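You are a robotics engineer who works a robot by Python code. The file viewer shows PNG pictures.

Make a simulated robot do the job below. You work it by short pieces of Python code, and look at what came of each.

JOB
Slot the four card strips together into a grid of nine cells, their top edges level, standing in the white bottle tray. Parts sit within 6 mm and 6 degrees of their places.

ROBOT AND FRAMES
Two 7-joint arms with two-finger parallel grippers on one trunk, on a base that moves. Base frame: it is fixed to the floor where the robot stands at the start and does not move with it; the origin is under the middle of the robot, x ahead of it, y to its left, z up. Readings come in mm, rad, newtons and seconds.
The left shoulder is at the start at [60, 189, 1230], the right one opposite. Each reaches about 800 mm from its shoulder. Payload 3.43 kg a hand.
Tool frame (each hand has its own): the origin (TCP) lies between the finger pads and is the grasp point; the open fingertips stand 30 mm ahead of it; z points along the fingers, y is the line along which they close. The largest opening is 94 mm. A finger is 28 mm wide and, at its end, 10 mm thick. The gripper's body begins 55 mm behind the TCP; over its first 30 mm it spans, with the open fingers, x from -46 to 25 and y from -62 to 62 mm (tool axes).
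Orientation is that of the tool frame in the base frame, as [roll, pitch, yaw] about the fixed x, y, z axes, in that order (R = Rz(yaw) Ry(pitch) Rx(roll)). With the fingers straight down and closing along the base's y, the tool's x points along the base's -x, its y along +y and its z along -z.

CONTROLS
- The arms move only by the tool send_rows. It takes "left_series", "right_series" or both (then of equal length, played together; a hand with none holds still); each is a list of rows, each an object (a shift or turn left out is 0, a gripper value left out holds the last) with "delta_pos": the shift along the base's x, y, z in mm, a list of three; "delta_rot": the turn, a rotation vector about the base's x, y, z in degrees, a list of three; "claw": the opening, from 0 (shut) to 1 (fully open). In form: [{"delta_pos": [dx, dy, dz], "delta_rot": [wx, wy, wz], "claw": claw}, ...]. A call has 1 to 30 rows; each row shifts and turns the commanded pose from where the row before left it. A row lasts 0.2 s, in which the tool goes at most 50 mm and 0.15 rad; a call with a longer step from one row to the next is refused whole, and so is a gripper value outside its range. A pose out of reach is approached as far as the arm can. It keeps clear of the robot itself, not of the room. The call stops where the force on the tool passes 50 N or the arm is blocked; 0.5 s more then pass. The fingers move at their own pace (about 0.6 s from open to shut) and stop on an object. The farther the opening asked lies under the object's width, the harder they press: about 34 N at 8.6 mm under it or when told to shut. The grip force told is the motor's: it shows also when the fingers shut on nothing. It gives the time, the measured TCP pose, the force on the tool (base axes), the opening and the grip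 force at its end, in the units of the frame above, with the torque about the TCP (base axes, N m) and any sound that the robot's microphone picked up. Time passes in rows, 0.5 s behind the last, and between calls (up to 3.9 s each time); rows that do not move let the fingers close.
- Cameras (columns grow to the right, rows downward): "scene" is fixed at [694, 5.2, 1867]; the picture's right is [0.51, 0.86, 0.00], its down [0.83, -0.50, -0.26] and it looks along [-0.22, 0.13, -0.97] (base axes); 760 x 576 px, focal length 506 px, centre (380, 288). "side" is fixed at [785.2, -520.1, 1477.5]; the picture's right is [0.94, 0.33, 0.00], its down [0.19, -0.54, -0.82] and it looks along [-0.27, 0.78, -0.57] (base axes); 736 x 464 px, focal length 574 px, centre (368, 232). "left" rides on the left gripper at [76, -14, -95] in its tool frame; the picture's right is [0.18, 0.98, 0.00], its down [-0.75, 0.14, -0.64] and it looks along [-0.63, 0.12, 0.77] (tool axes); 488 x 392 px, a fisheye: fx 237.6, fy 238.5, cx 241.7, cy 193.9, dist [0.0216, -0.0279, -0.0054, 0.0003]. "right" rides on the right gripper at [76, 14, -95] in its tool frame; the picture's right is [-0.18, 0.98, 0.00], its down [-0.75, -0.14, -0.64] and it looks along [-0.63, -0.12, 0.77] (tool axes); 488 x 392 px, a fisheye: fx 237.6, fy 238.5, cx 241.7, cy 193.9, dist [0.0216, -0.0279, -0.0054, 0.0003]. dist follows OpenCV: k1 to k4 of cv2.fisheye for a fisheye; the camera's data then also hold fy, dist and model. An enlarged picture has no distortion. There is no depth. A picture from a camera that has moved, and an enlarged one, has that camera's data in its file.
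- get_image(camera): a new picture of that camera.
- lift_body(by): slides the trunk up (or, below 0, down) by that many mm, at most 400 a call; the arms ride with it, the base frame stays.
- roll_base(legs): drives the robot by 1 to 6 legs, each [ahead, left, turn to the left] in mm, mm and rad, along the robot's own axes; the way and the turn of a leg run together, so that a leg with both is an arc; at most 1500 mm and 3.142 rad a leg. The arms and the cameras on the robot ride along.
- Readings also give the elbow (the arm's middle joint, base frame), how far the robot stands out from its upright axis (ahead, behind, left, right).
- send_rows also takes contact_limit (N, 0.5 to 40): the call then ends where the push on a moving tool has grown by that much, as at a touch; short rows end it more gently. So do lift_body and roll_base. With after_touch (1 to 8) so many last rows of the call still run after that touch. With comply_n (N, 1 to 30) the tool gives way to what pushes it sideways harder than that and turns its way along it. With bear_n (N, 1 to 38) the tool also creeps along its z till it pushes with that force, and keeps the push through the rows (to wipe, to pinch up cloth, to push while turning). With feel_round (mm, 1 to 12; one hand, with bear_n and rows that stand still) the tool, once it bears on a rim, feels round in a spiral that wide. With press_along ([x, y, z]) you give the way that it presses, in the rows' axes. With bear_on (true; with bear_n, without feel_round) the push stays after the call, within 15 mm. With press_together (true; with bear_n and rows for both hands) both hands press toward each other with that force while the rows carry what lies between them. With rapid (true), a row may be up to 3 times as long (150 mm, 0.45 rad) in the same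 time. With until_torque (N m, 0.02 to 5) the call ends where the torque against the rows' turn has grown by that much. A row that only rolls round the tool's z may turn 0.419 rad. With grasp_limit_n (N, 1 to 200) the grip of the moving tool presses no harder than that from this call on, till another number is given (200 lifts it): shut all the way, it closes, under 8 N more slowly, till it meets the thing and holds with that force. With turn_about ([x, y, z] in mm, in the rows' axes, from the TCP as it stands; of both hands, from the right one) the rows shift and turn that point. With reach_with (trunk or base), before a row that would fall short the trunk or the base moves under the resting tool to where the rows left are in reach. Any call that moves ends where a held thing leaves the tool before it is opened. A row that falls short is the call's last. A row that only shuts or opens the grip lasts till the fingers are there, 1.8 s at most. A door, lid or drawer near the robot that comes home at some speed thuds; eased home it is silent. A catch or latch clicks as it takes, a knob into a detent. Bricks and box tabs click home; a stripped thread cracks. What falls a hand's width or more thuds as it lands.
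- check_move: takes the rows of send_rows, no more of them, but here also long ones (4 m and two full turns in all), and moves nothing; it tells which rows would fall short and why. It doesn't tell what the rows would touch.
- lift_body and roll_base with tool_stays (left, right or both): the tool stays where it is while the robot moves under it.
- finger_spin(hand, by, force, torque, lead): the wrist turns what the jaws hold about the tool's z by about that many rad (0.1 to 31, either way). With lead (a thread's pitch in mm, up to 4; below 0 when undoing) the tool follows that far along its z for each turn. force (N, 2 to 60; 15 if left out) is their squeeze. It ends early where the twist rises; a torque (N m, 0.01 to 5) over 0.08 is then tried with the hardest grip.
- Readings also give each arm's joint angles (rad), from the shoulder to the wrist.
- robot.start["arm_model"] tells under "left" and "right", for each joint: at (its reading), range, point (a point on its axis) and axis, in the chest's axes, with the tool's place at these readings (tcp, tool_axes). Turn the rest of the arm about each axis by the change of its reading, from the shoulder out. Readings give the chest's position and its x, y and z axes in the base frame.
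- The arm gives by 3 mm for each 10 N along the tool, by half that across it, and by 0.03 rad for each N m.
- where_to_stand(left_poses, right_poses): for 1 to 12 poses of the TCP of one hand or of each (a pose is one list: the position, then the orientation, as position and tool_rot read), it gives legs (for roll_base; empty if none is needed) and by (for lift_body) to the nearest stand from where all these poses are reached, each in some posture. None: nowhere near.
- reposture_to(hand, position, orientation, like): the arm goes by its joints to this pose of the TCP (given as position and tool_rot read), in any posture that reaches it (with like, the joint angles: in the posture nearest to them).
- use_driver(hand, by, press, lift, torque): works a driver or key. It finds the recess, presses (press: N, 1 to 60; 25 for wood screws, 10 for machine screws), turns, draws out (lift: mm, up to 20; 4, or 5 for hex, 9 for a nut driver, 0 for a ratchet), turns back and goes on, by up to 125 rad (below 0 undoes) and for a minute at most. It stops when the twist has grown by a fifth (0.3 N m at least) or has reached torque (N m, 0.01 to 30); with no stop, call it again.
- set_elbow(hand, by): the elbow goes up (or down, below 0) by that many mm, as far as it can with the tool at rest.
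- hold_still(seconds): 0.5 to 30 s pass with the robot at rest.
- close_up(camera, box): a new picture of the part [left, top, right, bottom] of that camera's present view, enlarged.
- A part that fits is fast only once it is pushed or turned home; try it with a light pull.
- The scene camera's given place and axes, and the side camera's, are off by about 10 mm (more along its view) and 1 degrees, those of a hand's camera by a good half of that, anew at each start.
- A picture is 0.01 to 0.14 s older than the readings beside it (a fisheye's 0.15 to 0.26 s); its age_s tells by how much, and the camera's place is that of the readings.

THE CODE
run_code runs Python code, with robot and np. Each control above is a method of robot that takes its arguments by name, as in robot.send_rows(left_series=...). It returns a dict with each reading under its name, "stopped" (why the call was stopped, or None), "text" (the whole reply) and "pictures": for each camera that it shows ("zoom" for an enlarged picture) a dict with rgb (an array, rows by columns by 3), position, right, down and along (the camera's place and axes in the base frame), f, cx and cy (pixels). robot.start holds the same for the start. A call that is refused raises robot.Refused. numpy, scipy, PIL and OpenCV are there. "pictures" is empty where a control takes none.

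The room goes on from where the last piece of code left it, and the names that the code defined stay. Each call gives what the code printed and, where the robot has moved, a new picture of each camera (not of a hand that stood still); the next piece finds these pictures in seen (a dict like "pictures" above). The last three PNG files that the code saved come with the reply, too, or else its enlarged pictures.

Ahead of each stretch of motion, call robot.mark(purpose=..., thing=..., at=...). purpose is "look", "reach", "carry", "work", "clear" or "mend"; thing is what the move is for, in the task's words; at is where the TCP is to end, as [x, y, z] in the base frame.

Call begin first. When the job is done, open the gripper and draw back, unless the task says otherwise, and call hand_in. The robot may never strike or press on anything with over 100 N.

Request:
begin()

```text
The code runs in /workdir/runs/start0.
time: 0.0
left_position: [397.5, 504.8, 992.7]
left_tool_rot: [-3.141, -0.002, 3.142]
left_force: [-0.1, 0.4, 0.1]
left_moment: [-0.01, 0.0, 0.03]
left_finger_gap: 94.3
left_finger_force: 0.2
left_joint angles: [0.75, 0.778, 0.278, 1.424, 0.0, 0.661, -0.75]
left_elbow: [254.5, 373.1, 1392.4]
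right_position: [318.4, -146.4, 1070.7]
right_tool_rot: [-3.139, -0.003, 3.141]
right_force: [-0.1, 0.9, -0.2]
right_moment: [0.01, 0.0, 0.02]
right_finger_gap: 94.2
right_finger_force: 0.0
right_joint angles: [-0.159, -0.059, 0.634, 2.098, 0.0, 0.469, 0.159]
right_elbow: [164.1, -174.5, 1500.9]
trunk travel left (down, up): [-802.0, 188.0]
robot x, y, heading: [0.8, 1.7, -0.003]
stands out: [453.0, 230.0, 566.0, 263.0]
chest position: [2.0, 1.3, 1229.6]
chest axes: [[1.0, 0.0, -0.0012], [0.0, 1.0, -0.0011], [0.0012, 0.0011, 1.0]]
at 0 s; pictures: scene, right, left, side
```

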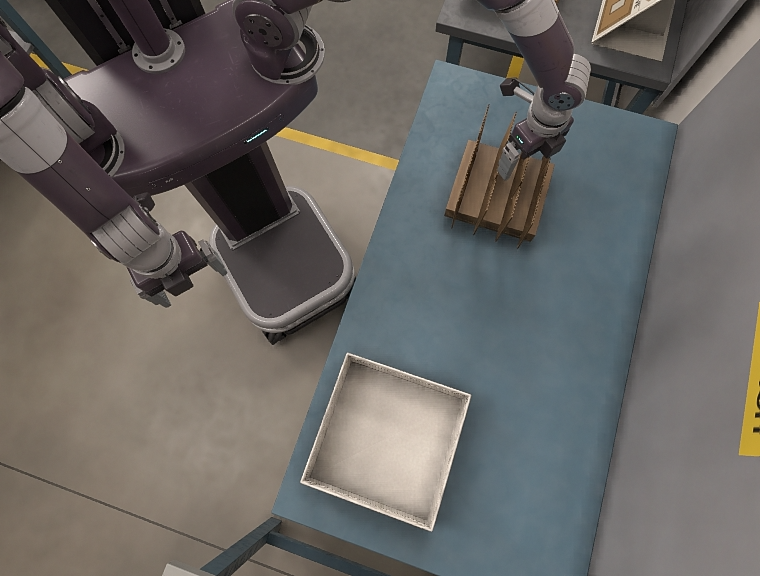

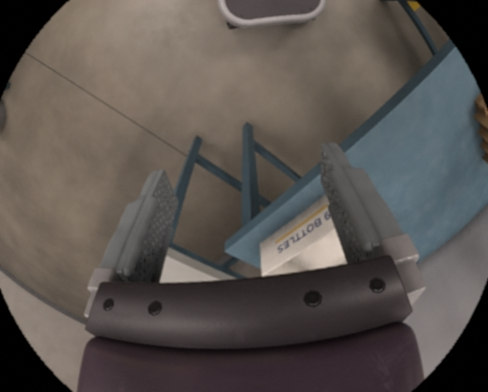

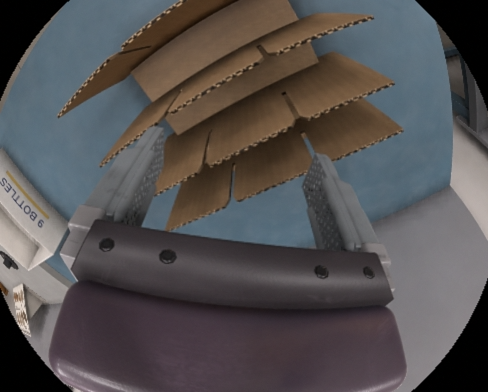

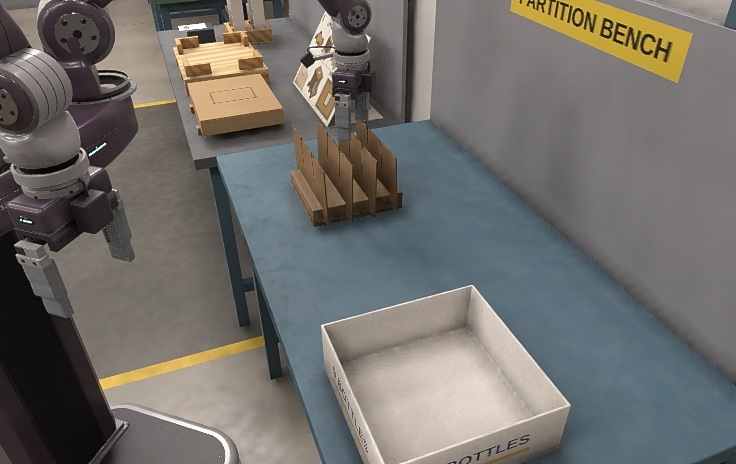

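```python
import json
from PIL import Image
print(robot.start.keys())
print(json.dumps(robot.start['arm_model'],default=str)[:3000])
for k,v in robot.start['pictures'].items():
    print(k,{a:b for a,b in v.items() if a!='rgb'})
z1=robot.close_up(camera='side',box=[270,100,430,240])
z2=robot.close_up(camera='scene',box=[420,90,590,260])
z3=robot.close_up(camera='left',box=[40,0,440,260])
for z in (z1,z2,z3):
    print({a:b for a,b in z['pictures']['zoom'].items() if a!='rgb'}, z['pictures']['zoom']['rgb'].shape)
```

```text
dict_keys(['stopped', 'text', 'time', 'left_position', 'left_tool_rot', 'left_force', 'left_moment', 'left_finger_gap', 'left_finger_force', 'left_joint angles', 'left_elbow', 'right_position', 'right_tool_rot', 'right_force', 'right_moment', 'right_finger_gap', 'right_finger_force', 'right_joint angles', 'right_elbow', 'trunk travel left (down, up)', 'robot x, y, heading', 'stands out', 'chest position', 'chest axes', 'pictures', 'arm_model'])
{"left": {"at": [0.75014, 0.77877, 0.27838, 1.42349, 0.0, 0.66078, -0.75014], "range": [[-2.25147, 2.25147], [-0.31416, 2.70526], [-0.45379, 1.65806], [0.03491, 2.56563], [-2.86234, 2.86234], [-2.00713, 0.95993], [-3.00197, 3.00197]], "point": [[58.6, 187.6, -99.3], [58.5, 187.5, 0.7], [139.9, 263.4, 113.9], [253.5, 369.2, 161.9], [312.5, 424.2, 115.0], [395.2, 501.3, -30.0], [395.3, 501.4, -100.0]], "axis": [[-0.0012, -0.0011, 1.0], [-0.6817, 0.7316, 0.0], [-0.6817, 0.7316, 0.0], [-0.6817, 0.7316, 0.0], [-0.4501, -0.4194, 0.7884], [-0.6818, 0.7316, -0.0001], [-0.0014, -0.0013, 1.0]], "slides": [false, false, false, false, false, false, false], "tcp": [395.5, 501.6, -235.0], "tool_axes": [[-1.0, 0.0, -0.0014], [0.0, 1.0, 0.0013], [0.0014, 0.0013, -1.0]]}, "right": {"at": [-0.15882, -0.05882, 0.63355, 2.09754,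 0.0, 0.46932, 0.159], "range": [[-2.25147, 2.25147], [-0.31416, 2.70526], [-0.45379, 1.65806], [0.03491, 2.56563], [-2.86234, 2.86234], [-2.00713, 0.95993], [-3.00197, 3.00197]], "point": [[58.6, -190.1, -99.7], [58.5, -190.2, 0.3], [49.1, -191.8, 158.7], [162.9, -173.7, 273.3], [232.2, -162.5, 211.9], [314.5, -149.2, 48.0], [314.6, -149.1, -22.0]], "axis": [[0.0012, 0.0011, -1.0], [-0.1582, 0.9874, 0.0009], [-0.1582, 0.9874, 0.0009], [-0.1582, 0.9874, 0.0009], [0.4478, 0.0726, -0.8912], [-0.1582, 0.9874, 0.0009], [0.0014, 0.0011, -1.0]], "slides": [false, false, false, false, false, false, false], "tcp": [314.8, -149.0, -157.0], "tool_axes": [[-1.0, 0.0, -0.0014], [0.0, 1.0, 0.0011], [0.0014, 0.0011, -1.0]]}}
scene {'position': array([ 694. ,    5.2, 1867. ]), 'right': array([0.5136, 0.858 , 0.    ]), 'down': array([ 0.8282, -0.4957, -0.2614]), 'along': array([-0.2243,  0.1343, -0.9652]), 'f': 506.4, 'cx': 380.0, 'cy': 288.0, 'age_s': 0.069}
right {'position': array([ 241.6, -131.6, 1166.7]), 'right': array([ 0.1848,  0.9828, -0.0021]), 'down': array([ 0.755 , -0.1406,  0.6405]), 'along': array([ 0.6291, -0.12  , -0.7679]), 'f': 237.6, 'cx': 241.7, 'cy': 193.9, 'fy': 238.5, 'dist': array([ 0.0216, -0.0279, -0.0054,  0.0003]), 'model': 'fisheye', 'age_s': 0.184}
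left {'position': array([ 322.5,  490. , 1087.1]), 'right': array([-1.813e-01,  9.834e-01, -6.000e-04]), 'down': array([0.7545, 0.1394, 0.6412]), 'along': array([ 0.6307,  0.1158, -0.7673]), 'f': 237.6, 'cx': 241.7, 'cy': 193.9, 'fy': 238.5, 'dist': array([ 0.0216, -0.0279, -0.0054,  0.0003]), 'model': 'fisheye', 'age_s': 0.216}
side {'position': array([ 785.2, -520.1, 1477.5]), 'right': array([0.945, 0.327, 0.   ]), 'down': array([ 0.1864, -0.5388, -0.8215]), 'along': array([-0.2686,  0.7764, -0.5702]), 'f': 574.5, 'cx': 368.0, 'cy': 232.0, 'age_s': 0.081}
{'position': array([ 785.2, -520.1, 1477.5]), 'right': array([0.945, 0.327, 0.   ]), 'down': array([ 0.1864, -0.5388, -0.8215]), 'along': array([-0.2686,  0.7764, -0.5702]), 'f': 1904.0, 'cx': 427.7, 'cy': 437.5, 'age_s': 0.081} (464, 736, 3)
{'position': array([ 694. ,    5.2, 1867. ]), 'right': array([0.5136, 0.858 , 0.    ]), 'down': array([ 0.8282, -0.4957, -0.2614]), 'along': array([-0.2243,  0.1343, -0.9652]), 'f': 1715.9, 'cx': -43.5, 'cy': 670.9, 'age_s': 0.069} (576, 760, 3)
{'position': array([ 322.5,  490. , 1087.1]), 'right': array([-1.813e-01,  9.834e-01, -6.000e-04]), 'down': array([0.7545, 0.1394, 0.6412]), 'along': array([ 0.6307,  0.1158, -0.7673]), 'f': 113.8, 'cx': 243.8, 'cy': 243.8, 'age_s': 0.216} (488, 488, 3)
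at 0 s; pictures: 002_zoom.png, 003_zoom.png, 004_zoom.png
```

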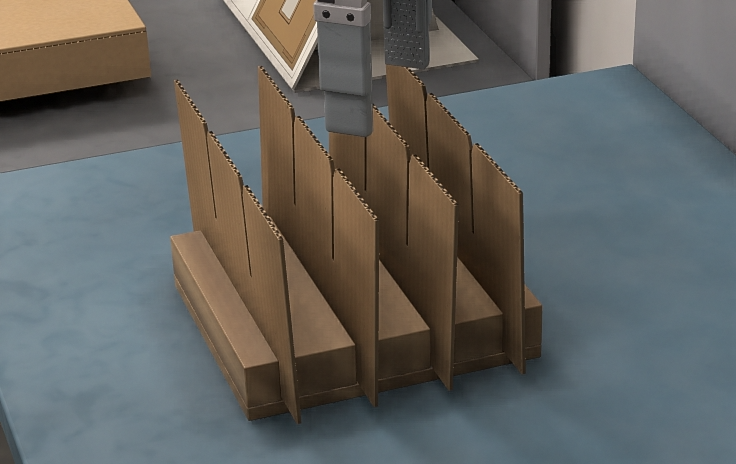

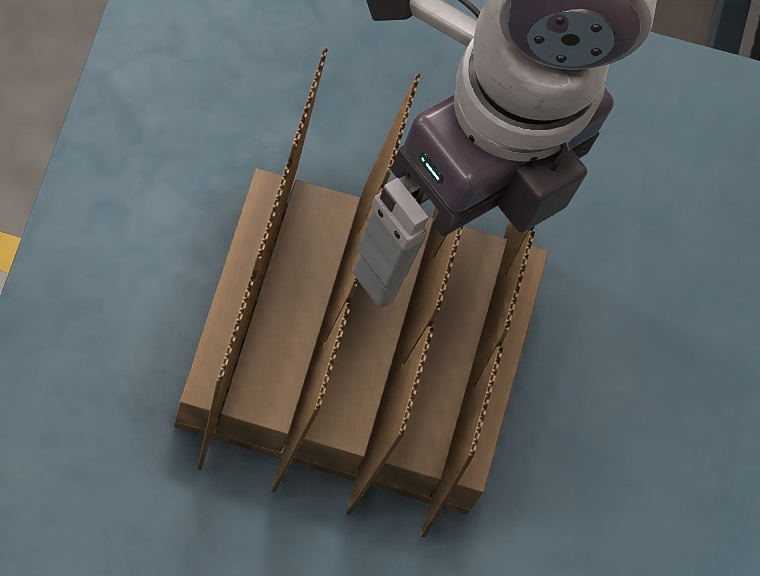

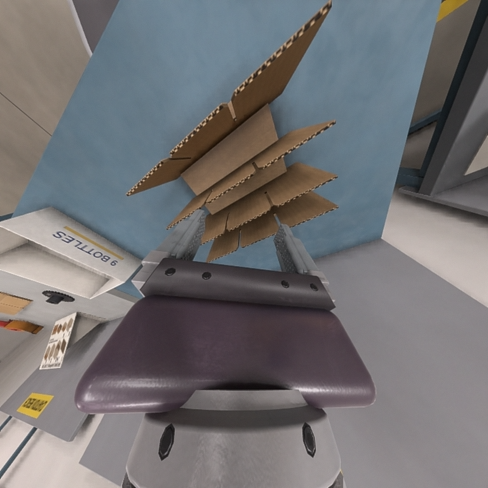

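```python
import cv2, pickle, os
P={}
def zoom(cam,box,name):
    z=robot.close_up(camera=cam,box=box)['pictures']['zoom']
    P[name]=z
    Image.fromarray(z['rgb']).save(name+'.png')
    print(name,z['rgb'].shape,z['f'],z['cx'],z['cy'])
    return z
P['s1']=z1['pictures']['zoom'];P['c1']=z2['pictures']['zoom']
zoom('side',[310,275,590,464],'s_tray')
zoom('scene',[285,340,490,545],'c_tray')
zoom('side',[285,115,385,180],'s_top')
```

```text
s_tray (464, 736, 3) 1410.4 166.7 -105.6
c_tray (576, 760, 3) 1422.9 358.9 -146.1
s_top (464, 736, 3) 4101.0 603.6 835.2
at 0 s; pictures: s_tray.png, c_tray.png, s_top.png
```

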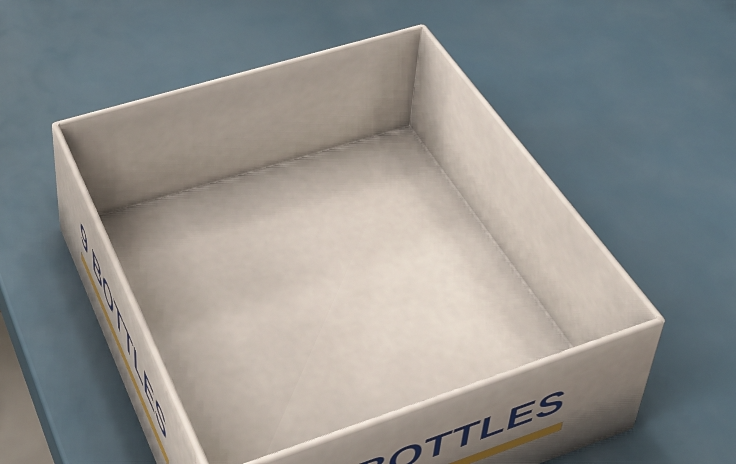

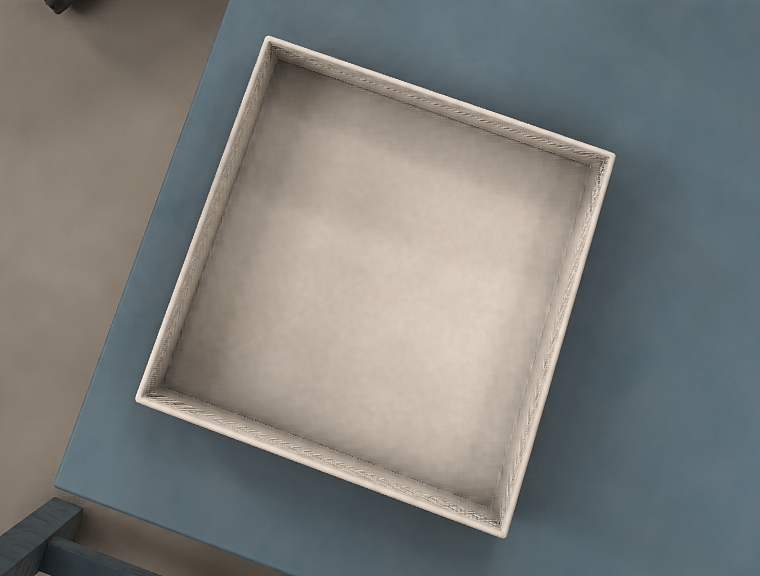

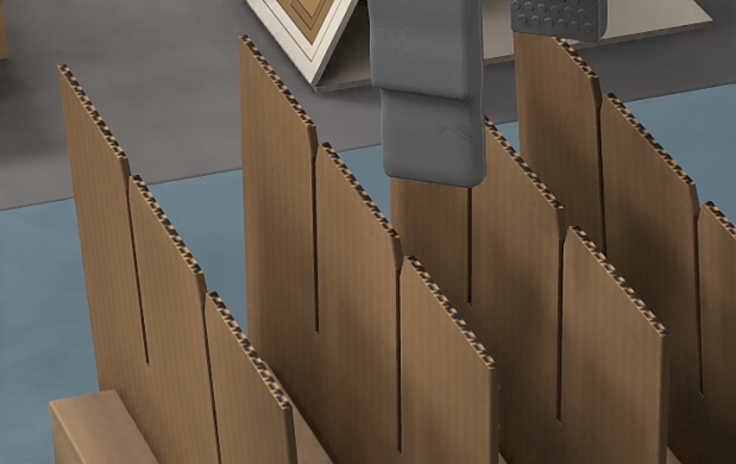

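```python
from scipy.spatial.transform import Rotation as Rot
from scipy.optimize import least_squares
np.set_printoptions(precision=2,suppress=True,linewidth=150)
def ray(c,u,v):
    if c.get('model')=='fisheye':
        K=np.array([[c['f'],0,c['cx']],[0,c['fy'],c['cy']],[0,0,1.]])
        x=(u-c['cx'])/c['f'];y=(v-c['cy'])/c['fy'];td=np.hypot(x,y);t=td;k=c['dist']
        for _ in range(20):
            t=td/(1+k[0]*t**2+k[1]*t**4+k[2]*t**6+k[3]*t**8)
        d=np.array([np.sin(t)*x/td,np.sin(t)*y/td,np.cos(t)])
    else:
        d=np.array([(u-c['cx'])/c['f'],(v-c['cy'])/c['f'],1.])
    d=d[0]*np.array(c['right'])+d[1]*np.array(c['down'])+d[2]*np.array(c['along'])
    return np.array(c['position'],float),d/np.linalg.norm(d)
def proj(c,p):
    p=np.atleast_2d(p)-np.array(c['position'])
    x=p@c['right'];y=p@c['down'];z=p@c['along']
    if c.get('model')=='fisheye':
        r=np.hypot(x,y);t=np.arctan2(r,z);k=c['dist']
        td=t*(1+k[0]*t**2+k[1]*t**4+k[2]*t**6+k[3]*t**8)
        return np.c_[c['cx']+c['f']*td*x/r,c['cy']+c['fy']*td*y/r]
    return np.c_[c['cx']+c['f']*x/z,c['cy']+c['f']*y/z]
def tri(*obs):
    A=np.zeros((3,3));b=np.zeros(3);rs=[]
    for c,u,v in obs:
        o,d=ray(c,u,v);M=np.eye(3)-np.outer(d,d);A+=M;b+=M@o;rs.append((o,M))
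    p=np.linalg.solve(A,b)
    return p,np.array([np.linalg.norm(M@(p-o)) for o,M in rs])
def onz(c,u,v,z):
    o,d=ray(c,u,v);return o+d*(z-o[2])/d[2]
s,c=P['s_tray'],P['c_tray']
T=[]
for a,b in [((54,123),(267,36)),((423,25),(615,154)),((664,320),(505,538)),((411,127),(588,165))]:
    r=tri((s,*a),(c,*b));print(r);T.append(r[0])
print(onz(c,135,400,T[0][2]))
s,c=P['s1'],P['c1']
for n,a,b in [('1far',(176,80),(324,48)),('1near',(281,237),(219,379)),('1nb',(299,423),(200,469)),('2far',(260,66),(417,74)),('2near',(377,219),(317,407)),('2nb',(376,406),(274,491)),('3near',(456,205),(402,432)),('3nb',(449,390),(348,514)),('4near',(521,192),(472,454)),('4nb',(524,374),(423,536)),('rack',(247,366),(181,402)),('rackb',(248,420),(175,427)),('rackf',(170,236),(256,169)),('rackr',(543,305),(483,491))]:
    print(n,*tri((s,*a),(c,*b)))
```

```text
(array([540.2 ,  17.41, 908.8 ]), array([8.76, 8.76]))
(array([724.52, 176.93, 906.3 ]), array([9.91, 9.91]))
(array([881.23,  -9.53, 907.86]), array([11.8, 11.8]))
(array([725.35, 171.05, 824.03]), array([9.03, 9.03]))
[ 705.46 -166.52  908.8 ]
1far [254.15 525.31 956.01] [5.41 5.41]
1near [404.05 349.24 957.17] [6.82 6.82]
1nb [409.79 352.22 829.47] [8.04 8.04]
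2far [298.14 563.27 956.5 ] [5.72 5.72]
2near [447.34 388.24 956.59] [6.85 6.85]
2nb [447.04 385.08 829.29] [8. 8.]
3near [484.44 421.79 955.4 ] [7.26 7.26]
3nb [483.96 417.17 829.04] [8.61 8.61]
4near [516.21 447.73 956.66] [7.34 7.34]
4nb [521.68 450.32 828.76] [7.87 7.87]
rack [374.55 356.58 860.24] [7.04 7.04]
rackb [373.92 357.18 820.37] [8.25 8.25]
rackf [259.62 490.36 858.67] [6.73 6.73]
rackr [521.7  487.17 858.35] [7.31 7.31]
at 0 s; pictures: none, as the robot has not moved
```

```python
zoom('left',[225,25,305,105],'l_a')
zoom('left',[185,125,265,205],'l_b')
zoom('left',[325,0,425,140],'l_c')
for n in ('l_a','l_b','l_c'): print({a:b for a,b in P[n].items() if a!='rgb'})
```

```text
l_a (488, 488, 3) 996.4 121.1 877.3
l_b (488, 488, 3) 1391.4 347.1 421.4
l_c (488, 488, 3) 256.2 -61.6 549.2
{'position': array([ 322.5,  490. , 1087.1]), 'right': array([-0.18,  0.98, -0.  ]), 'down': array([0.75, 0.14, 0.64]), 'along': array([ 0.63,  0.12, -0.77]), 'f': 996.4, 'cx': 121.1, 'cy': 877.3, 'age_s': 0.216}
{'position': array([ 322.5,  490. , 1087.1]), 'right': array([-0.18,  0.98, -0.  ]), 'down': array([0.75, 0.14, 0.64]), 'along': array([ 0.63,  0.12, -0.77]), 'f': 1391.4, 'cx': 347.1, 'cy': 421.4, 'age_s': 0.216}
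{'position': array([ 322.5,  490. , 1087.1]), 'right': array([-0.18,  0.98, -0.  ]), 'down': array([0.75, 0.14, 0.64]), 'along': array([ 0.63,  0.12, -0.77]), 'f': 256.2, 'cx': -61.6, 'cy': 549.2, 'age_s': 0.216}
at 0 s; pictures: l_a.png, l_b.png, l_c.png
```

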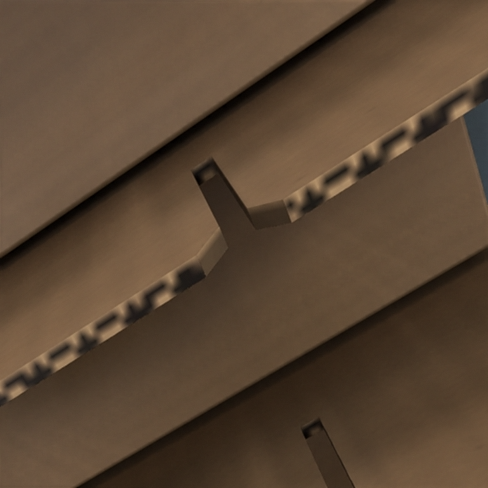

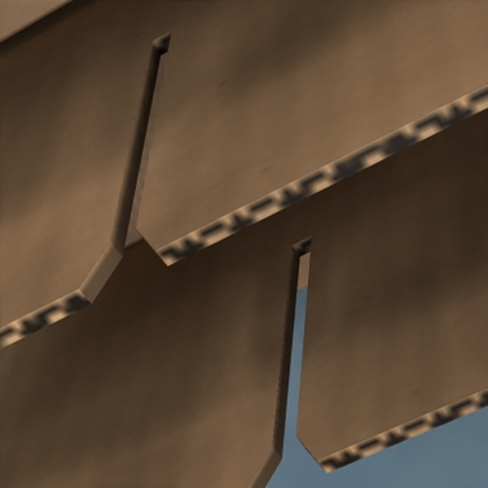

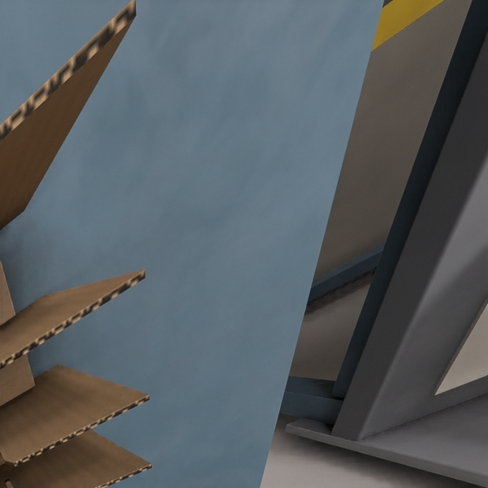

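```python
zoom('side',[10,175,150,330],'s_rf')
zoom('side',[315,80,375,140],'s_lf')
zoom('scene',[125,220,240,315],'c_rf')
```

```text
s_rf (464, 736, 3) 1719.8 1101.6 170.6
s_lf (464, 736, 3) 4442.7 545.9 1175.5
c_rf (576, 760, 3) 3070.6 1577.5 412.3
at 0 s; pictures: s_rf.png, s_lf.png, c_rf.png
```

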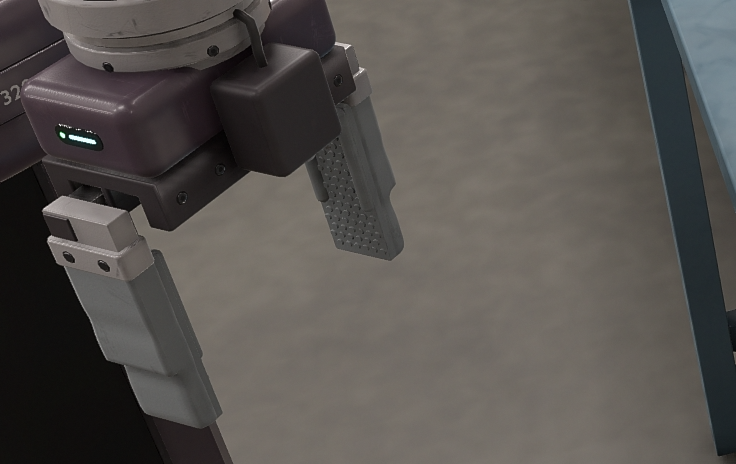

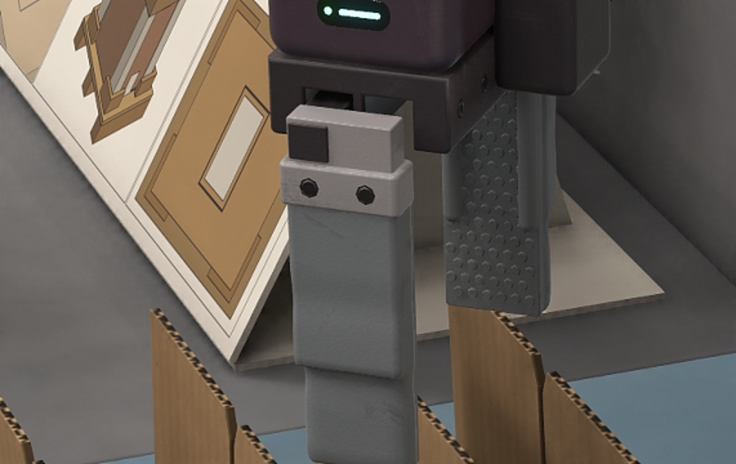

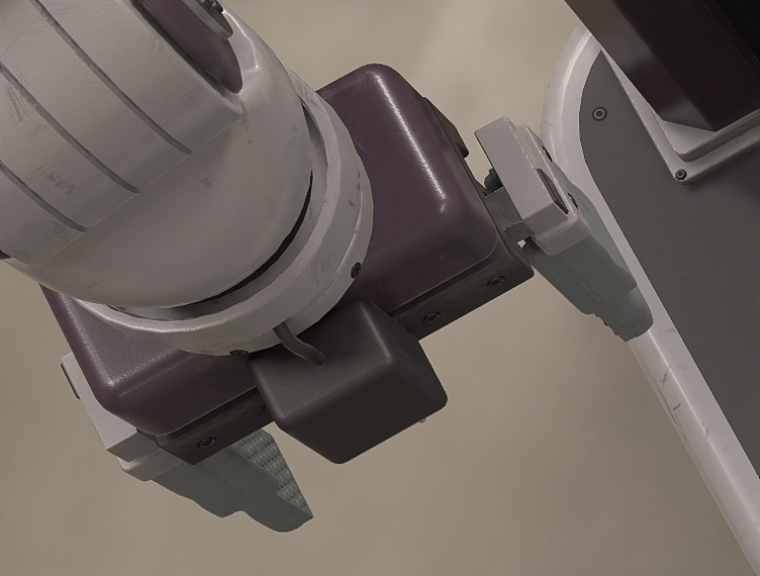

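```python
zoom('scene',[480,125,540,190],'c_lf')
zoom('right',[110,155,200,245],'r_f1')
zoom('right',[295,130,385,220],'r_f2')
```

```text
c_lf (576, 760, 3) 4487.7 -772.0 1444.4
r_f1 (488, 488, 3) 1084.1 679.8 211.7
r_f2 (488, 488, 3) 1022.0 -233.6 340.0
at 0 s; pictures: c_lf.png, r_f1.png, r_f2.png
```

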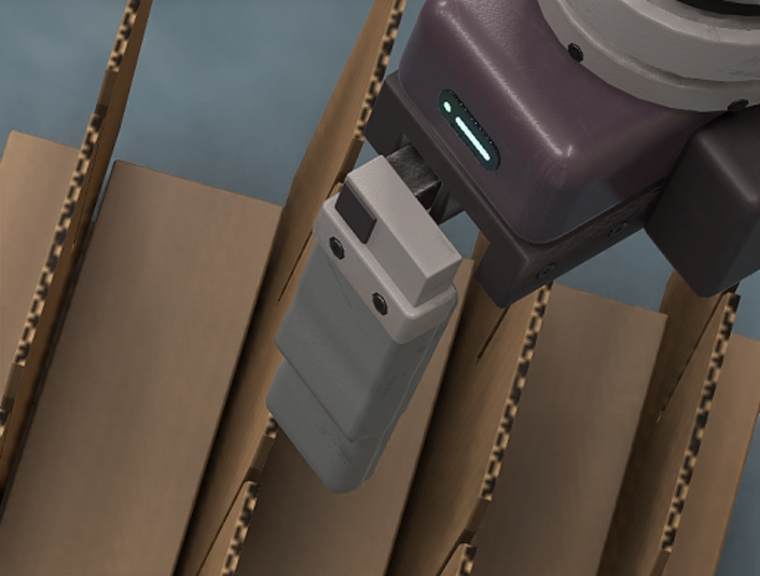

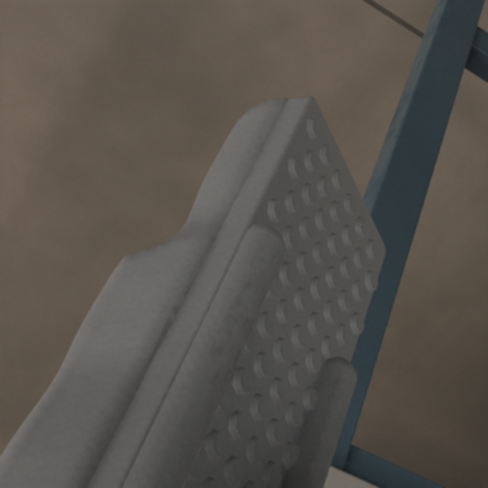

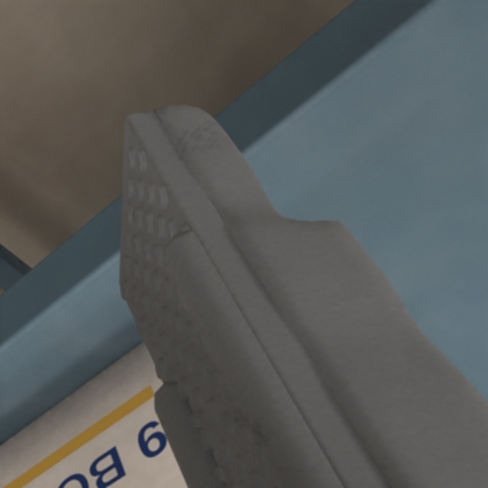

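```python
zoom('left',[110,115,200,205],'l_f1')
zoom('left',[285,140,375,230],'l_f2')
zoom('left',[50,70,190,190],'l_d')
```

```text
l_f1 (488, 488, 3) 1047.7 673.9 417.9
l_f2 (488, 488, 3) 1074.8 -198.2 290.3
l_d (488, 488, 3) 487.9 595.7 439.7
at 0 s; pictures: l_f1.png, l_f2.png, l_d.png
```

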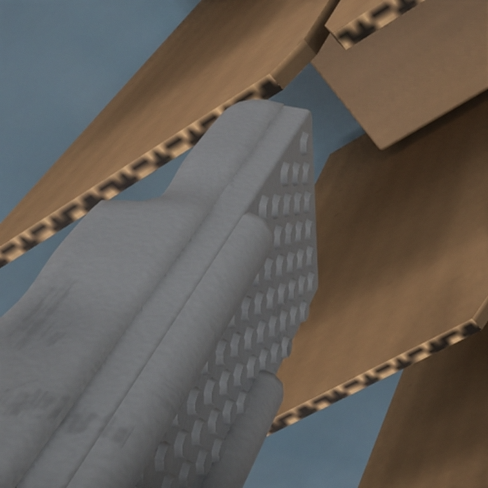

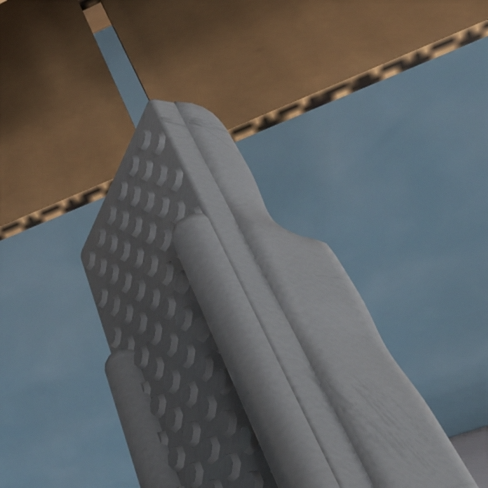

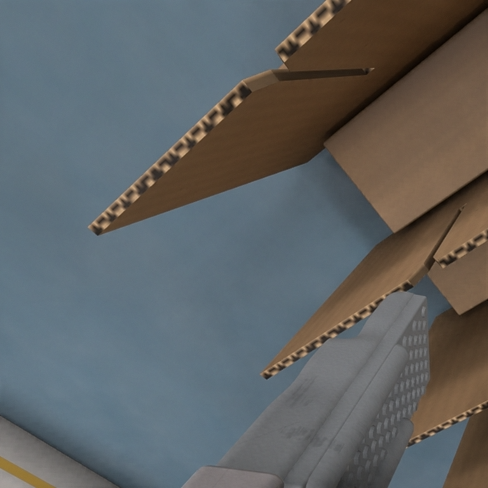

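```python
S0=robot.start
def pose(r,h): return np.array(r[h+'_position'],float),Rot.from_euler('xyz',r[h+'_tool_rot']).as_matrix()
for n,z in P.items():
    z['cam']={'s':'side','c':'scene','l':'left','r':'right'}[n[0]]
    z['hands']={h:pose(S0,h) for h in('left','right')}
for h in ('left','right'):
    p,R=pose(S0,h);c=S0['pictures'][h]
    print(h,R.T@(c['position']-p),np.round(np.array([c['right'],c['down'],c['along']])@R,4).tolist())
def corr(z,q):
    e=q['cam_'+z['cam']]
    A=np.array([z['right'],z['down'],z['along']]).T
    A2=A@Rot.from_rotvec(np.radians(e[3:])).as_matrix()
    c=dict(z);c['position']=z['position']+A@e[:3];c['right'],c['down'],c['along']=A2.T
    return c
def Rz(a): return Rot.from_euler('z',a,degrees=True).as_matrix()
def Ry(a): return Rot.from_euler('y',a,degrees=True).as_matrix()
def Rx(a): return Rot.from_euler('x',a,degrees=True).as_matrix()
# strip frame: x normal (away from robot), y along (to far end), z up; origin bottom centre
def rackpose(q,i):
    x,y,yaw,lean=q['st%d'%i]
    return np.array([x,y,q['z0'][0]]),Rz(yaw)@Ry(lean)
def SP(i,f):
    def g(q):
        p,R=rackpose(q,i);return p+R@np.array(f(*q['dim']))
    return g
def TP(f):
    def g(q):
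        x,y,yaw,W,zt,zf,tw=q['tray'];return np.array([x,y,0])+Rz(yaw)@np.array(f(W,zt,zf,tw))
    return g
def HP(h,f,r=S0):
    def g(q):
        p,R=pose(r,h);return p+R@np.array(f(q))
    return g
Q=dict(cam_side=np.zeros(6),cam_scene=np.zeros(6),cam_left=np.zeros(6),cam_right=np.zeros(6),
 dim=np.array([231,127,3,39,4,12,8,64.]),z0=np.array([829.]),
 st1=np.array([335,440,40.5,-3]),st2=np.array([372,473,40.5,0]),st3=np.array([409,505,40.5,0]),st4=np.array([447,538,40.5,-3]),
 tray=np.array([712,5,41,244,908,824,3.]),pad=np.array([12.,0.,30]),scr=np.array([7.,66,-40]))
SIG={k:np.ones(len(v))*100 for k,v in Q.items()}
for k in('side','scene'):SIG['cam_'+k]=np.array([7,7,12,.7,.7,.7])
for k in('left','right'):SIG['cam_'+k]=np.array([4,4,6,.4,.4,.4])
SIG['pad']=np.array([3,1.5,.5]);SIG['dim']=np.array([20,20,1,5,1,3,3,3.])
Q0={k:v.copy() for k,v in Q.items()}
OB=[]
def ob(n,u,v,g,s=1.5): OB.append((n,np.array([u,v],float),g,s))
cor=lambda sx,sy,top:(lambda L,H,t,s,ws,wm,fd,sd:(sx*t/2,sy*L/2,H*top))
mouth=lambda sx,sl,side:(lambda L,H,t,s,ws,wm,fd,sd:(sx*t/2,sl*s+side*wm/2,H))
neck=lambda sx,sl,side:(lambda L,H,t,s,ws,wm,fd,sd:(sx*t/2,sl*s+side*ws/2,H-fd))
root=lambda sx,sl,side:(lambda L,H,t,s,ws,wm,fd,sd:(sx*t/2,sl*s+side*ws/2,H-sd))
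for i,sy,top,a,b in [(1,1,1,(176,80),(324,48)),(1,-1,1,(281,237),(219,379)),(1,-1,0,(299,423),(200,469)),(2,1,1,(260,66),(417,74)),(2,-1,1,(377,219),(317,407)),(2,-1,0,(376,406),(274,491)),(3,-1,1,(456,205),(402,432)),(3,-1,0,(449,390),(348,514)),(4,-1,1,(521,192),(472,454)),(4,-1,0,(524,374),(423,536))]:
    ob('s1',*a,SP(i,cor(0,sy,top)));ob('c1',*b,SP(i,cor(0,sy,top)))
ob('s_top',61,65,SP(1,cor(0,1,1)));ob('s_top',243,35,SP(2,cor(0,1,1)));ob('s_top',288,406,SP(1,cor(0,-1,1)));ob('s_top',493,367,SP(2,cor(0,-1,1)));ob('s_top',665,334,SP(3,cor(0,-1,1)))
ob('l_c',143,274,SP(2,cor(0,1,1)));ob('l_c',149,397,SP(3,cor(0,1,1)));ob('l_c',151,465,SP(4,cor(0,1,1)));ob('l_c',136,14,SP(1,cor(1,1,1)))
ob('l_d',88,226,SP(1,cor(-1,-1,1)));ob('l_d',98,236,SP(1,cor(1,-1,1)));ob('l_d',260,374,SP(2,cor(-1,-1,1)));ob('l_d',266,380,SP(2,cor(1,-1,1)));ob('l_d',411,447,SP(3,cor(1,-1,1)))
ob('l_d',242,80,SP(1,mouth(-1,-1,-1)));ob('l_d',252,92,SP(1,mouth(1,-1,-1)));ob('l_d',274,49,SP(1,mouth(-1,-1,1)));ob('l_d',284,63,SP(1,mouth(1,-1,1)));ob('l_d',309,161,SP(1,cor(1,-1,0)))
ob('l_a',197,256,SP(2,mouth(-1,1,-1)));ob('l_a',206,277,SP(2,mouth(1,1,-1)));ob('l_a',284,199,SP(2,mouth(-1,1,1)));ob('l_a',291,222,SP(2,mouth(1,1,1)))
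ob('l_a',220,229,SP(2,neck(-1,1,-1)));ob('l_a',228,247,SP(2,neck(1,1,-1)));ob('l_a',247,209,SP(2,neck(-1,1,1)));ob('l_a',255,230,SP(2,neck(1,1,1)))
ob('l_a',192,171,SP(2,root(-1,1,-1)));ob('l_a',213,157,SP(2,root(-1,1,1)))
ob('l_b',80,290,SP(3,mouth(-1,-1,-1)));ob('l_b',90,304,SP(3,mouth(1,-1,-1)));ob('l_b',168,266,SP(3,mouth(1,-1,1)));ob('l_b',112,245,SP(3,neck(-1,-1,-1)));ob('l_b',152,42,SP(3,root(-1,-1,-1)));ob('l_b',171,33,SP(3,root(-1,-1,1)))
ob('l_b',326,474,SP(4,mouth(1,-1,1)));ob('l_b',292,245,SP(4,root(-1,-1,-1)));ob('l_b',312,237,SP(4,root(-1,-1,1)))
for sx,sy,a,b in [(-1,1,(53,123),(267,35)),(1,1,(423,24),(616,154)),(1,-1,(665,320),(505,539)),(-1,-1,None,(135,401))]:
    g=TP(lambda W,zt,zf,tw,sx=sx,sy=sy:(sx*W/2,sy*W/2,zt))
    if a: ob('s_tray',*a,g)
    ob('c_tray',*b,g)
for sx,sy,a,b in [(1,1,(411,127),(588,165)),(-1,1,None,(277,58)),(-1,-1,None,(164,385)),(1,-1,None,(491,505))]:
    g=TP(lambda W,zt,zf,tw,sx=sx,sy=sy:(sx*(W/2-tw),sy*(W/2-tw),zf))
    if a: ob('s_tray',*a,g,2)
    ob('c_tray',*b,g,2)
padc=lambda sx,sy,gap=94.2:(lambda q:(sx*q['pad'][0],sy*(gap/2+q['pad'][1]),q['pad'][2]))
scr=lambda sx,sy,gap=94.2:(lambda q:(sx*q['scr'][0],sy*(q['scr'][1]+(gap-94.2)/2),q['scr'][2]))
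ob('l_f1',310,110,HP('left',padc(1,-1)),3);ob('l_f1',318,285,HP('left',padc(-1,-1)),4);ob('l_f2',150,100,HP('left',padc(1,1)),3);ob('l_f2',81,255,HP('left',padc(-1,1)),4)
ob('r_f1',313,96,HP('right',padc(1,-1)),3);ob('r_f1',386,247,HP('right',padc(-1,-1)),4);ob('r_f2',127,115,HP('right',padc(1,1)),3);ob('r_f2',120,290,HP('right',padc(-1,1)),4)
ob('s_lf',446,304,HP('left',padc(1,1)),3);ob('s_lf',540,317,HP('left',padc(-1,1)),3)
ob('s_rf',335,247,HP('right',padc(1,1)),2);ob('s_rf',391,261,HP('right',padc(-1,1)),2)
ob('c_rf',313,517,HP('right',padc(-1,-1)),3)
ob('s_lf',308.5,188,HP('left',scr(1,-1)));ob('s_lf',365.5,195,HP('left',scr(-1,-1)))
ob('c_lf',336.5,248,HP('left',scr(1,-1)));ob('c_lf',380,304,HP('left',scr(-1,-1)))
ob('s_rf',68.5,257,HP('right',scr(1,-1)));ob('s_rf',104,266,HP('right',scr(-1,-1)))
ob('c_rf',548,154,HP('right',scr(1,1)),3);ob('c_rf',573,201,HP('right',scr(-1,1)),3)
def solve(keys,obs=None,extra=None,show=True):
    obs=OB if obs is None else obs
    ix=np.cumsum([0]+[len(Q[k]) for k in keys])
    def un(x):
        q=dict(Q)
        for j,k in enumerate(keys):q[k]=x[ix[j]:ix[j+1]]
        return q
    def f(x):
        q=un(x);cs={n:corr(P[n],q) for n in {o[0] for o in obs}}
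        r=[(proj(cs[n],g(q))[0]-uv)/s for n,uv,g,s in obs]
        if extra:r.append(extra(q))
        r+=[(q[k]-Q0[k])/SIG[k] for k in keys]
        return np.concatenate(r)
    s=least_squares(f,np.concatenate([Q[k] for k in keys]),loss='soft_l1',f_scale=2,x_scale='jac')
    Q.update(un(s.x));sd=np.sqrt(np.diag(np.linalg.inv(s.jac.T@s.jac)))
    if show:
        for j,k in enumerate(keys):print(k,Q[k],'+-',sd[ix[j]:ix[j+1]])
        r=s.fun[:2*len(obs)].reshape(-1,2);print('rms',np.sqrt((r**2).mean()) if len(obs) else 0)
        for o,e in zip(obs,r):
            if np.abs(e).max()>2:print(o[0],o[1],e*o[3])
    return s
_=solve(list(Q))
```

```text
left [ 75.19 -14.83 -94.24] [[0.1809, 0.9835, 0.0004], [-0.7533, 0.1387, -0.6428], [-0.6323, 0.116, 0.766]]
right [ 77.1   14.51 -95.81] [[-0.1842, 0.9829, -0.001], [-0.7532, -0.1418, -0.6424], [-0.6315, -0.1176, 0.7663]]
cam_side [ 5.6   8.92 -5.74 -0.2  -0.35  0.27] +- [2.27 1.45 1.38 0.07 0.11 0.09]
cam_scene [-2.45 -0.57 11.3   0.64 -0.47  0.56] +- [2.66 2.34 1.51 0.15 0.16 0.07]
cam_left [ 3.    0.78 -4.62 -0.19  0.13 -0.32] +- [0.43 0.56 0.71 0.15 0.12 0.11]
cam_right [-1.52 -8.73  1.99  0.15 -0.06 -0.15] +- [1.07 1.08 1.11 0.4  0.38 0.24]
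dim [234.34 130.75   2.69  40.18   4.02  12.21   7.47  66.35] +- [0.55 0.6  0.1  0.21 0.14 0.14 0.35 0.53]
z0 [809.54] +- [0.86]
st1 [320.84 446.42  40.26  -2.18] +- [0.54 0.52 0.13 0.24]
st2 [359.47 478.49  40.22   1.45] +- [0.46 0.41 0.13 0.2 ]
st3 [396.86 510.7   40.34   1.76] +- [0.52 0.46 0.24 0.24]
st4 [434.95 542.73  40.57  -1.98] +- [0.66 0.55 0.33 0.3 ]
tray [701.76   2.24  39.88 246.88 889.34 803.87   4.03] +- [0.94 0.61 0.14 0.69 1.39 2.56 0.72]
pad [13.75  0.73 29.92] +- [0.2  0.28 0.5 ]
scr [  7.56  63.46 -48.67] +- [0.16 0.42 0.74]
rms 2.242557586271144
l_d [411. 447.] [-40.41  18.95]
at 0 s; pictures: none, as the robot has not moved
```

```python
OB[:]=[o for o in OB if not(o[0]=='l_d' and o[1][0]==411)]
_=solve(list(Q))
for k in('scene','side'):
    z=dict(S0['pictures'][k]);z['cam']=k;P[k+'0']=z
cs=corr(P['scene0'],Q);sd=corr(P['side0'],Q)
print('bench',[onz(cs,u,v,800) for u,v in[(436,60),(678,124),(271,513)]],onz(sd,216,157,800))
zoom('scene',[180,150,400,360],'c_base')
zoom('side',[60,150,400,464],'s_base')
zoom('scene',[0,0,340,220],'c_chest')
```

```text
cam_side [ 5.64  9.16 -5.65 -0.19 -0.35  0.28] +- [2.27 1.45 1.38 0.07 0.11 0.09]
cam_scene [-2.27 -0.25 11.36  0.66 -0.48  0.57] +- [2.66 2.34 1.51 0.15 0.15 0.07]
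cam_left [ 3.    1.   -4.45 -0.09  0.13 -0.32] +- [0.42 0.56 0.71 0.15 0.12 0.11]
cam_right [-1.52 -8.73  2.1   0.15 -0.06 -0.15] +- [1.07 1.08 1.11 0.4  0.38 0.24]
dim [234.45 130.73   2.68  40.04   4.02  12.2    7.52  66.54] +- [0.55 0.6  0.1  0.21 0.14 0.14 0.35 0.53]
z0 [809.6] +- [0.86]
st1 [320.74 446.31  40.27  -2.11] +- [0.54 0.52 0.13 0.24]
st2 [359.27 478.5   40.21   1.52] +- [0.46 0.4  0.13 0.2 ]
st3 [396.88 510.62  40.31   1.75] +- [0.52 0.46 0.24 0.24]
st4 [434.89 542.63  40.57  -2.  ] +- [0.66 0.55 0.33 0.3 ]
tray [701.65   2.21  39.87 246.87 889.22 803.79   4.04] +- [0.94 0.61 0.14 0.69 1.39 2.56 0.72]
pad [13.73  0.7  29.92] +- [0.2  0.28 0.5 ]
scr [  7.56  63.47 -48.66] +- [0.16 0.42 0.74]
rms 0.3952676513335679
bench [array([ -0.89, 574.84, 800.  ]), array([452.64, 962.8 , 800.  ]), array([ 704.28, -263.13,  800.  ])] [ -0.75 570.12 800.  ]
c_base (576, 760, 3) 1389.1 626.9 378.5
s_base (464, 736, 3) 848.9 543.8 121.2
c_chest (576, 760, 3) 1132.0 849.4 643.8
at 0 s; pictures: c_base.png, s_base.png, c_chest.png
```

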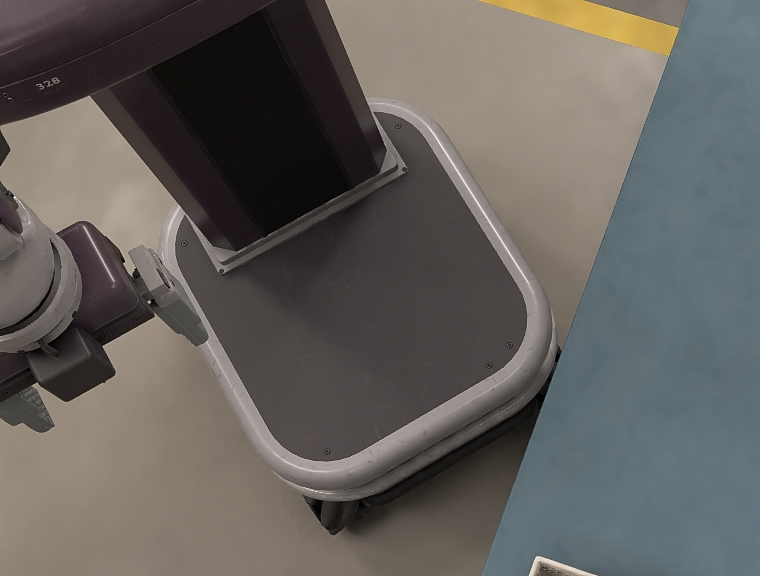

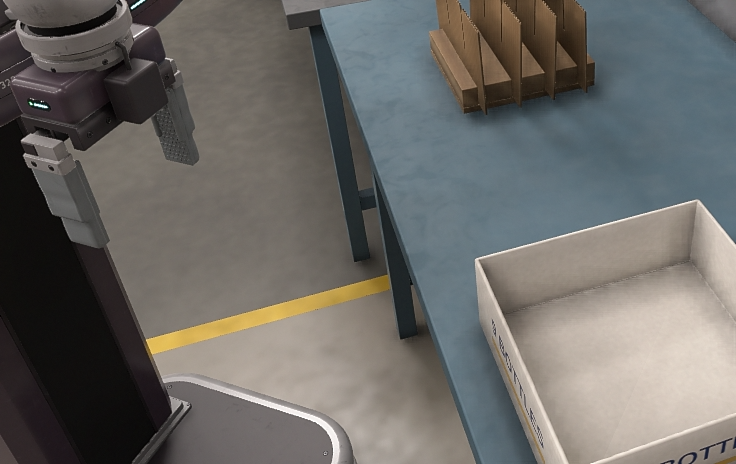

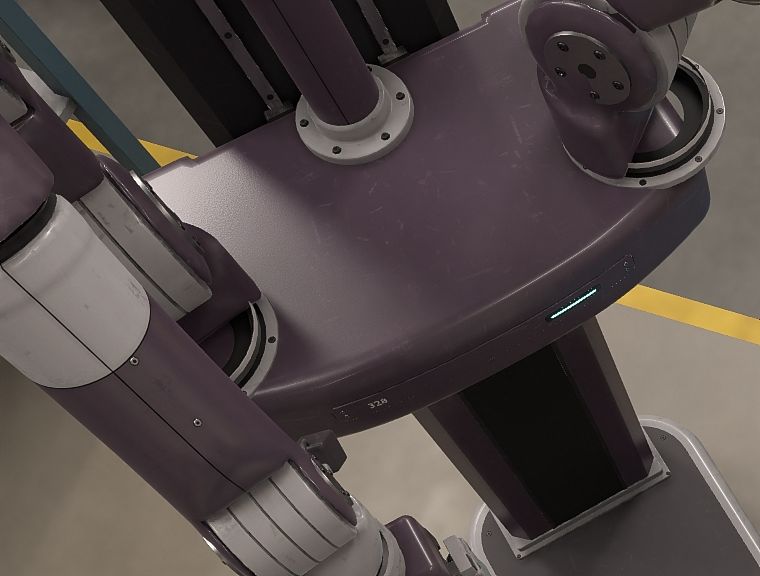

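```python
AM=S0['arm_model']
def fk_ch(h,q,full=False):
    m=AM[h];R=np.eye(3);t=np.zeros(3);pts=[];ax=[]
    for j in range(7):
        a=np.array(m['axis'][j]);a/=np.linalg.norm(a);p=np.array(m['point'][j])
        pts.append(R@p+t);ax.append(R@a)
        Rj=cv2.Rodrigues(a*(q[j]-m['at'][j]))[0]
        t=R@(p-Rj@p)+t;R=R@Rj
    Rt=Rot.from_matrix(np.array(m['tool_axes']).T).as_matrix()
    out=(R@np.array(m['tcp'])+t,R@Rt)
    return out+(np.array(pts),np.array(ax)) if full else out
def ik_ch(h,p,R,q0,w=0.02,marg=0.03):
    lo,hi=np.array(AM[h]['range']).T;lo=lo+marg;hi=hi-marg
    q0=np.clip(q0,lo+1e-4,hi-1e-4)
    def f(q):
        a,B=fk_ch(h,q);return np.r_[(a-p)/100,Rot.from_matrix(B@R.T).as_rotvec()*2,w*(q-q0)]
    def J(q):
        a,B,pts,ax=fk_ch(h,q,True);return np.vstack([np.cross(ax,a-pts).T/100,ax.T*2,w*np.eye(7)])
    s=least_squares(f,q0,J,bounds=(lo,hi),max_nfev=60)
    return s.x,np.linalg.norm(s.fun[:3])*100,np.degrees(np.linalg.norm(s.fun[3:6])/2)
for h in('left','right'):
    print(h,*fk_ch(h,np.zeros(7),True),sep='\n')
YAW=40.3;RB=Rz(YAW)
toB=lambda p:RB.T@np.array(p,float)
toW=lambda p:RB@np.array(p,float)
for i in range(1,5):print(toB(rackpose(Q,i)[0]))
print(toB([*Q['tray'][:2],0]))
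cb=corr(P['c_base'],Q);sb=corr(P['s_base'],Q);cc=corr(P['c_chest'],Q)
print('col screw',tri((cb,405,169),(sb,186,406)),'front screw',tri((cb,510,345),(sb,325,453)))
for z in(1050,1130):print('chest',z,onz(cc,573,303,z),onz(cc,560,270,z),onz(cc,705,200,z),onz(cc,300,400,z))
print('led',tri((cs,257,136),(sd,98,150)))
```

```text
left
[ 57.52 186.69 793.65]
[[ 1.  0. -0.]
 [-0.  1. -0.]
 [ 0.  0.  1.]]
[[ 58.6  187.6  -99.3 ]
 [ 58.5  187.48   0.7 ]
 [ 58.28 187.35 159.45]
 [ 92.81 187.13 318.22]
 [ 57.97 187.05 404.78]
 [ 57.8  186.88 588.65]
 [ 57.7  186.81 658.65]]
[[-0. -0.  1.]
 [ 0.  1.  0.]
 [ 0.  1.  0.]
 [ 0.  1.  0.]
 [ 0.  0. -1.]
 [ 0.  1.  0.]
 [ 0.  0. -1.]]
right
[  57.44 -191.08  793.21]
[[ 1.  0. -0.]
 [-0.  1. -0.]
 [ 0.  0.  1.]]
[[  58.6  -190.1   -99.7 ]
 [  58.5  -190.2     0.3 ]
 [  58.32 -190.33  158.99]
 [  92.77 -190.53  317.81]
 [  57.94 -190.59  404.33]
 [  57.74 -190.83  588.21]
 [  57.64 -190.88  658.21]]
[[ 0.  0. -1.]
 [-0.  1.  0.]
 [-0.  1.  0.]
 [-0.  1.  0.]
 [-0. -0.  1.]
 [-0.  1.  0.]
 [-0. -0.  1.]]
[533.29 132.93 809.6 ]
[583.49 132.56 809.6 ]
[632.95 132.73 809.6 ]
[682.64 132.56 809.6 ]
[ 536.56 -452.14    0.  ]
Traceback (most recent call last):
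  File "code10", line 29, in <module>
    cb=corr(P['c_base'],Q);sb=corr(P['s_base'],Q);cc=corr(P['c_chest'],Q)
  File "code8", line 11, in corr
    e=q['cam_'+z['cam']]
               ~^^^^^^^
KeyError: 'cam'
at 0 s; pictures: none, as the robot has not moved
```

```python
def zoom(cam,box,name,save=True):
    r=robot.close_up(camera=cam,box=[int(round(b)) for b in box]);z=r['pictures']['zoom'];z['cam']=cam
    P[name]=z
    if save:Image.fromarray(z['rgb']).save(name+'.png')
    return z
for n in('c_base','s_base','c_chest'):P[n]['cam']={'s':'side','c':'scene'}[n[0]]
cb=corr(P['c_base'],Q);sb=corr(P['s_base'],Q);cc=corr(P['c_chest'],Q)
print('col screw',tri((cb,405,169),(sb,186,406)),'front screw',tri((cb,510,345),(sb,325,453)))
for z in(1050,1130):print('chest',z,onz(cc,573,303,z),onz(cc,560,270,z),onz(cc,705,200,z),onz(cc,300,400,z))
print('led',tri((cs,257,136),(sd,98,150)))
r=robot.get_image(camera='left');print(r.keys(),r['text'])
# tool orientations in bench frame
def tdown(yaw,tilt=0):  # tool x heading (deg) in the bench frame; tilt about tool y
    return Rz(yaw)@np.diag([1,-1,-1.])@Ry(tilt)
for zc in(1130,1230,1330):
  for z in (935,1050,1100):
    out=[]
    for d in(150,190,230,300,400,450,500,530,560):
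        q,ep,er=ik_ch('left',np.array([58.5+d,187.5,z-zc]),tdown(180),np.array([0,.3,.5,1.9,0,.5,0]),w=0.002)
        out.append('%d:%.0f/%.0f(%.2f)'%(d,ep,er,q[5]))
    print(zc,z,*out)
```

```text
col screw (array([-92.72, 130.71, 243.28]), array([2.32, 2.32])) front screw (array([180.13, 128.04, 244.73]), array([0.82, 0.82]))
chest 1050 [ 127.83   74.4  1050.  ] [  94.91   79.53 1050.  ] [  99.09  213.51 1050.  ] [  91.41 -150.73 1050.  ]
chest 1130 [ 183.63   67.5  1130.  ] [ 153.98   72.13 1130.  ] [ 157.74  192.81 1130.  ] [ 150.83 -135.29 1130.  ]
led (array([ 152.41,   72.11, 1083.14]), array([0.06, 0.06]))
dict_keys(['stopped', 'text', 'taken', 'pictures']) taken
1130 935 150:0/0(0.09) 190:0/0(0.17) 230:0/0(0.24) 300:0/0(0.38) 400:0/0(0.60) 450:0/0(0.72) 500:0/0(0.87) 530:1/0(0.93) 560:6/4(0.93)
1130 1050 150:12/4(0.73) 190:0/0(0.69) 230:0/0(0.71) 300:0/0(0.76) 400:0/0(0.91) 450:3/2(0.93) 500:9/5(0.93) 530:13/8(0.93) 560:18/10(0.93)
1130 1100 150:17/3(0.93) 190:0/0(0.90) 230:0/0(0.91) 300:0/0(0.93) 400:6/3(0.93) 450:11/6(0.93) 500:16/10(0.93) 530:20/12(0.93) 560:24/14(0.93)
1230 935 150:0/0(-0.28) 190:0/0(-0.17) 230:0/0(-0.06) 300:0/0(0.13) 400:0/0(0.39) 450:0/0(0.54) 500:0/0(0.70) 530:0/0(0.82) 560:1/0(0.93)
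1230 1050 150:0/0(0.17) 190:0/0(0.23) 230:0/0(0.30) 300:0/0(0.43) 400:0/0(0.63) 450:0/0(0.76) 500:0/0(0.90) 530:2/1(0.93) 560:7/4(0.93)
1230 1100 150:6/2(0.46) 190:0/0(0.46) 230:0/0(0.50) 300:0/0(0.59) 400:0/0(0.77) 450:0/0(0.88) 500:3/2(0.93) 530:7/4(0.93) 560:12/7(0.93)
1330 935 150:0/0(-0.47) 190:0/0(-0.35) 230:0/0(-0.23) 300:0/0(-0.03) 400:0/0(0.27) 450:0/0(0.43) 500:0/0(0.62) 530:0/0(0.77) 560:2/1(0.93)
1330 1050 150:0/0(-0.24) 190:0/0(-0.13) 230:0/0(-0.03) 300:0/0(0.16) 400:0/0(0.42) 450:0/0(0.56) 500:0/0(0.72) 530:0/0(0.84) 560:1/1(0.93)
1330 1100 150:0/0(0.02) 190:0/0(0.04) 230:0/0(0.12) 300:0/0(0.28) 400:0/0(0.52) 450:0/0(0.65) 500:0/0(0.80) 530:0/0(0.91) 560:4/2(0.93)
at 0 s; pictures: none, as the robot has not moved
```

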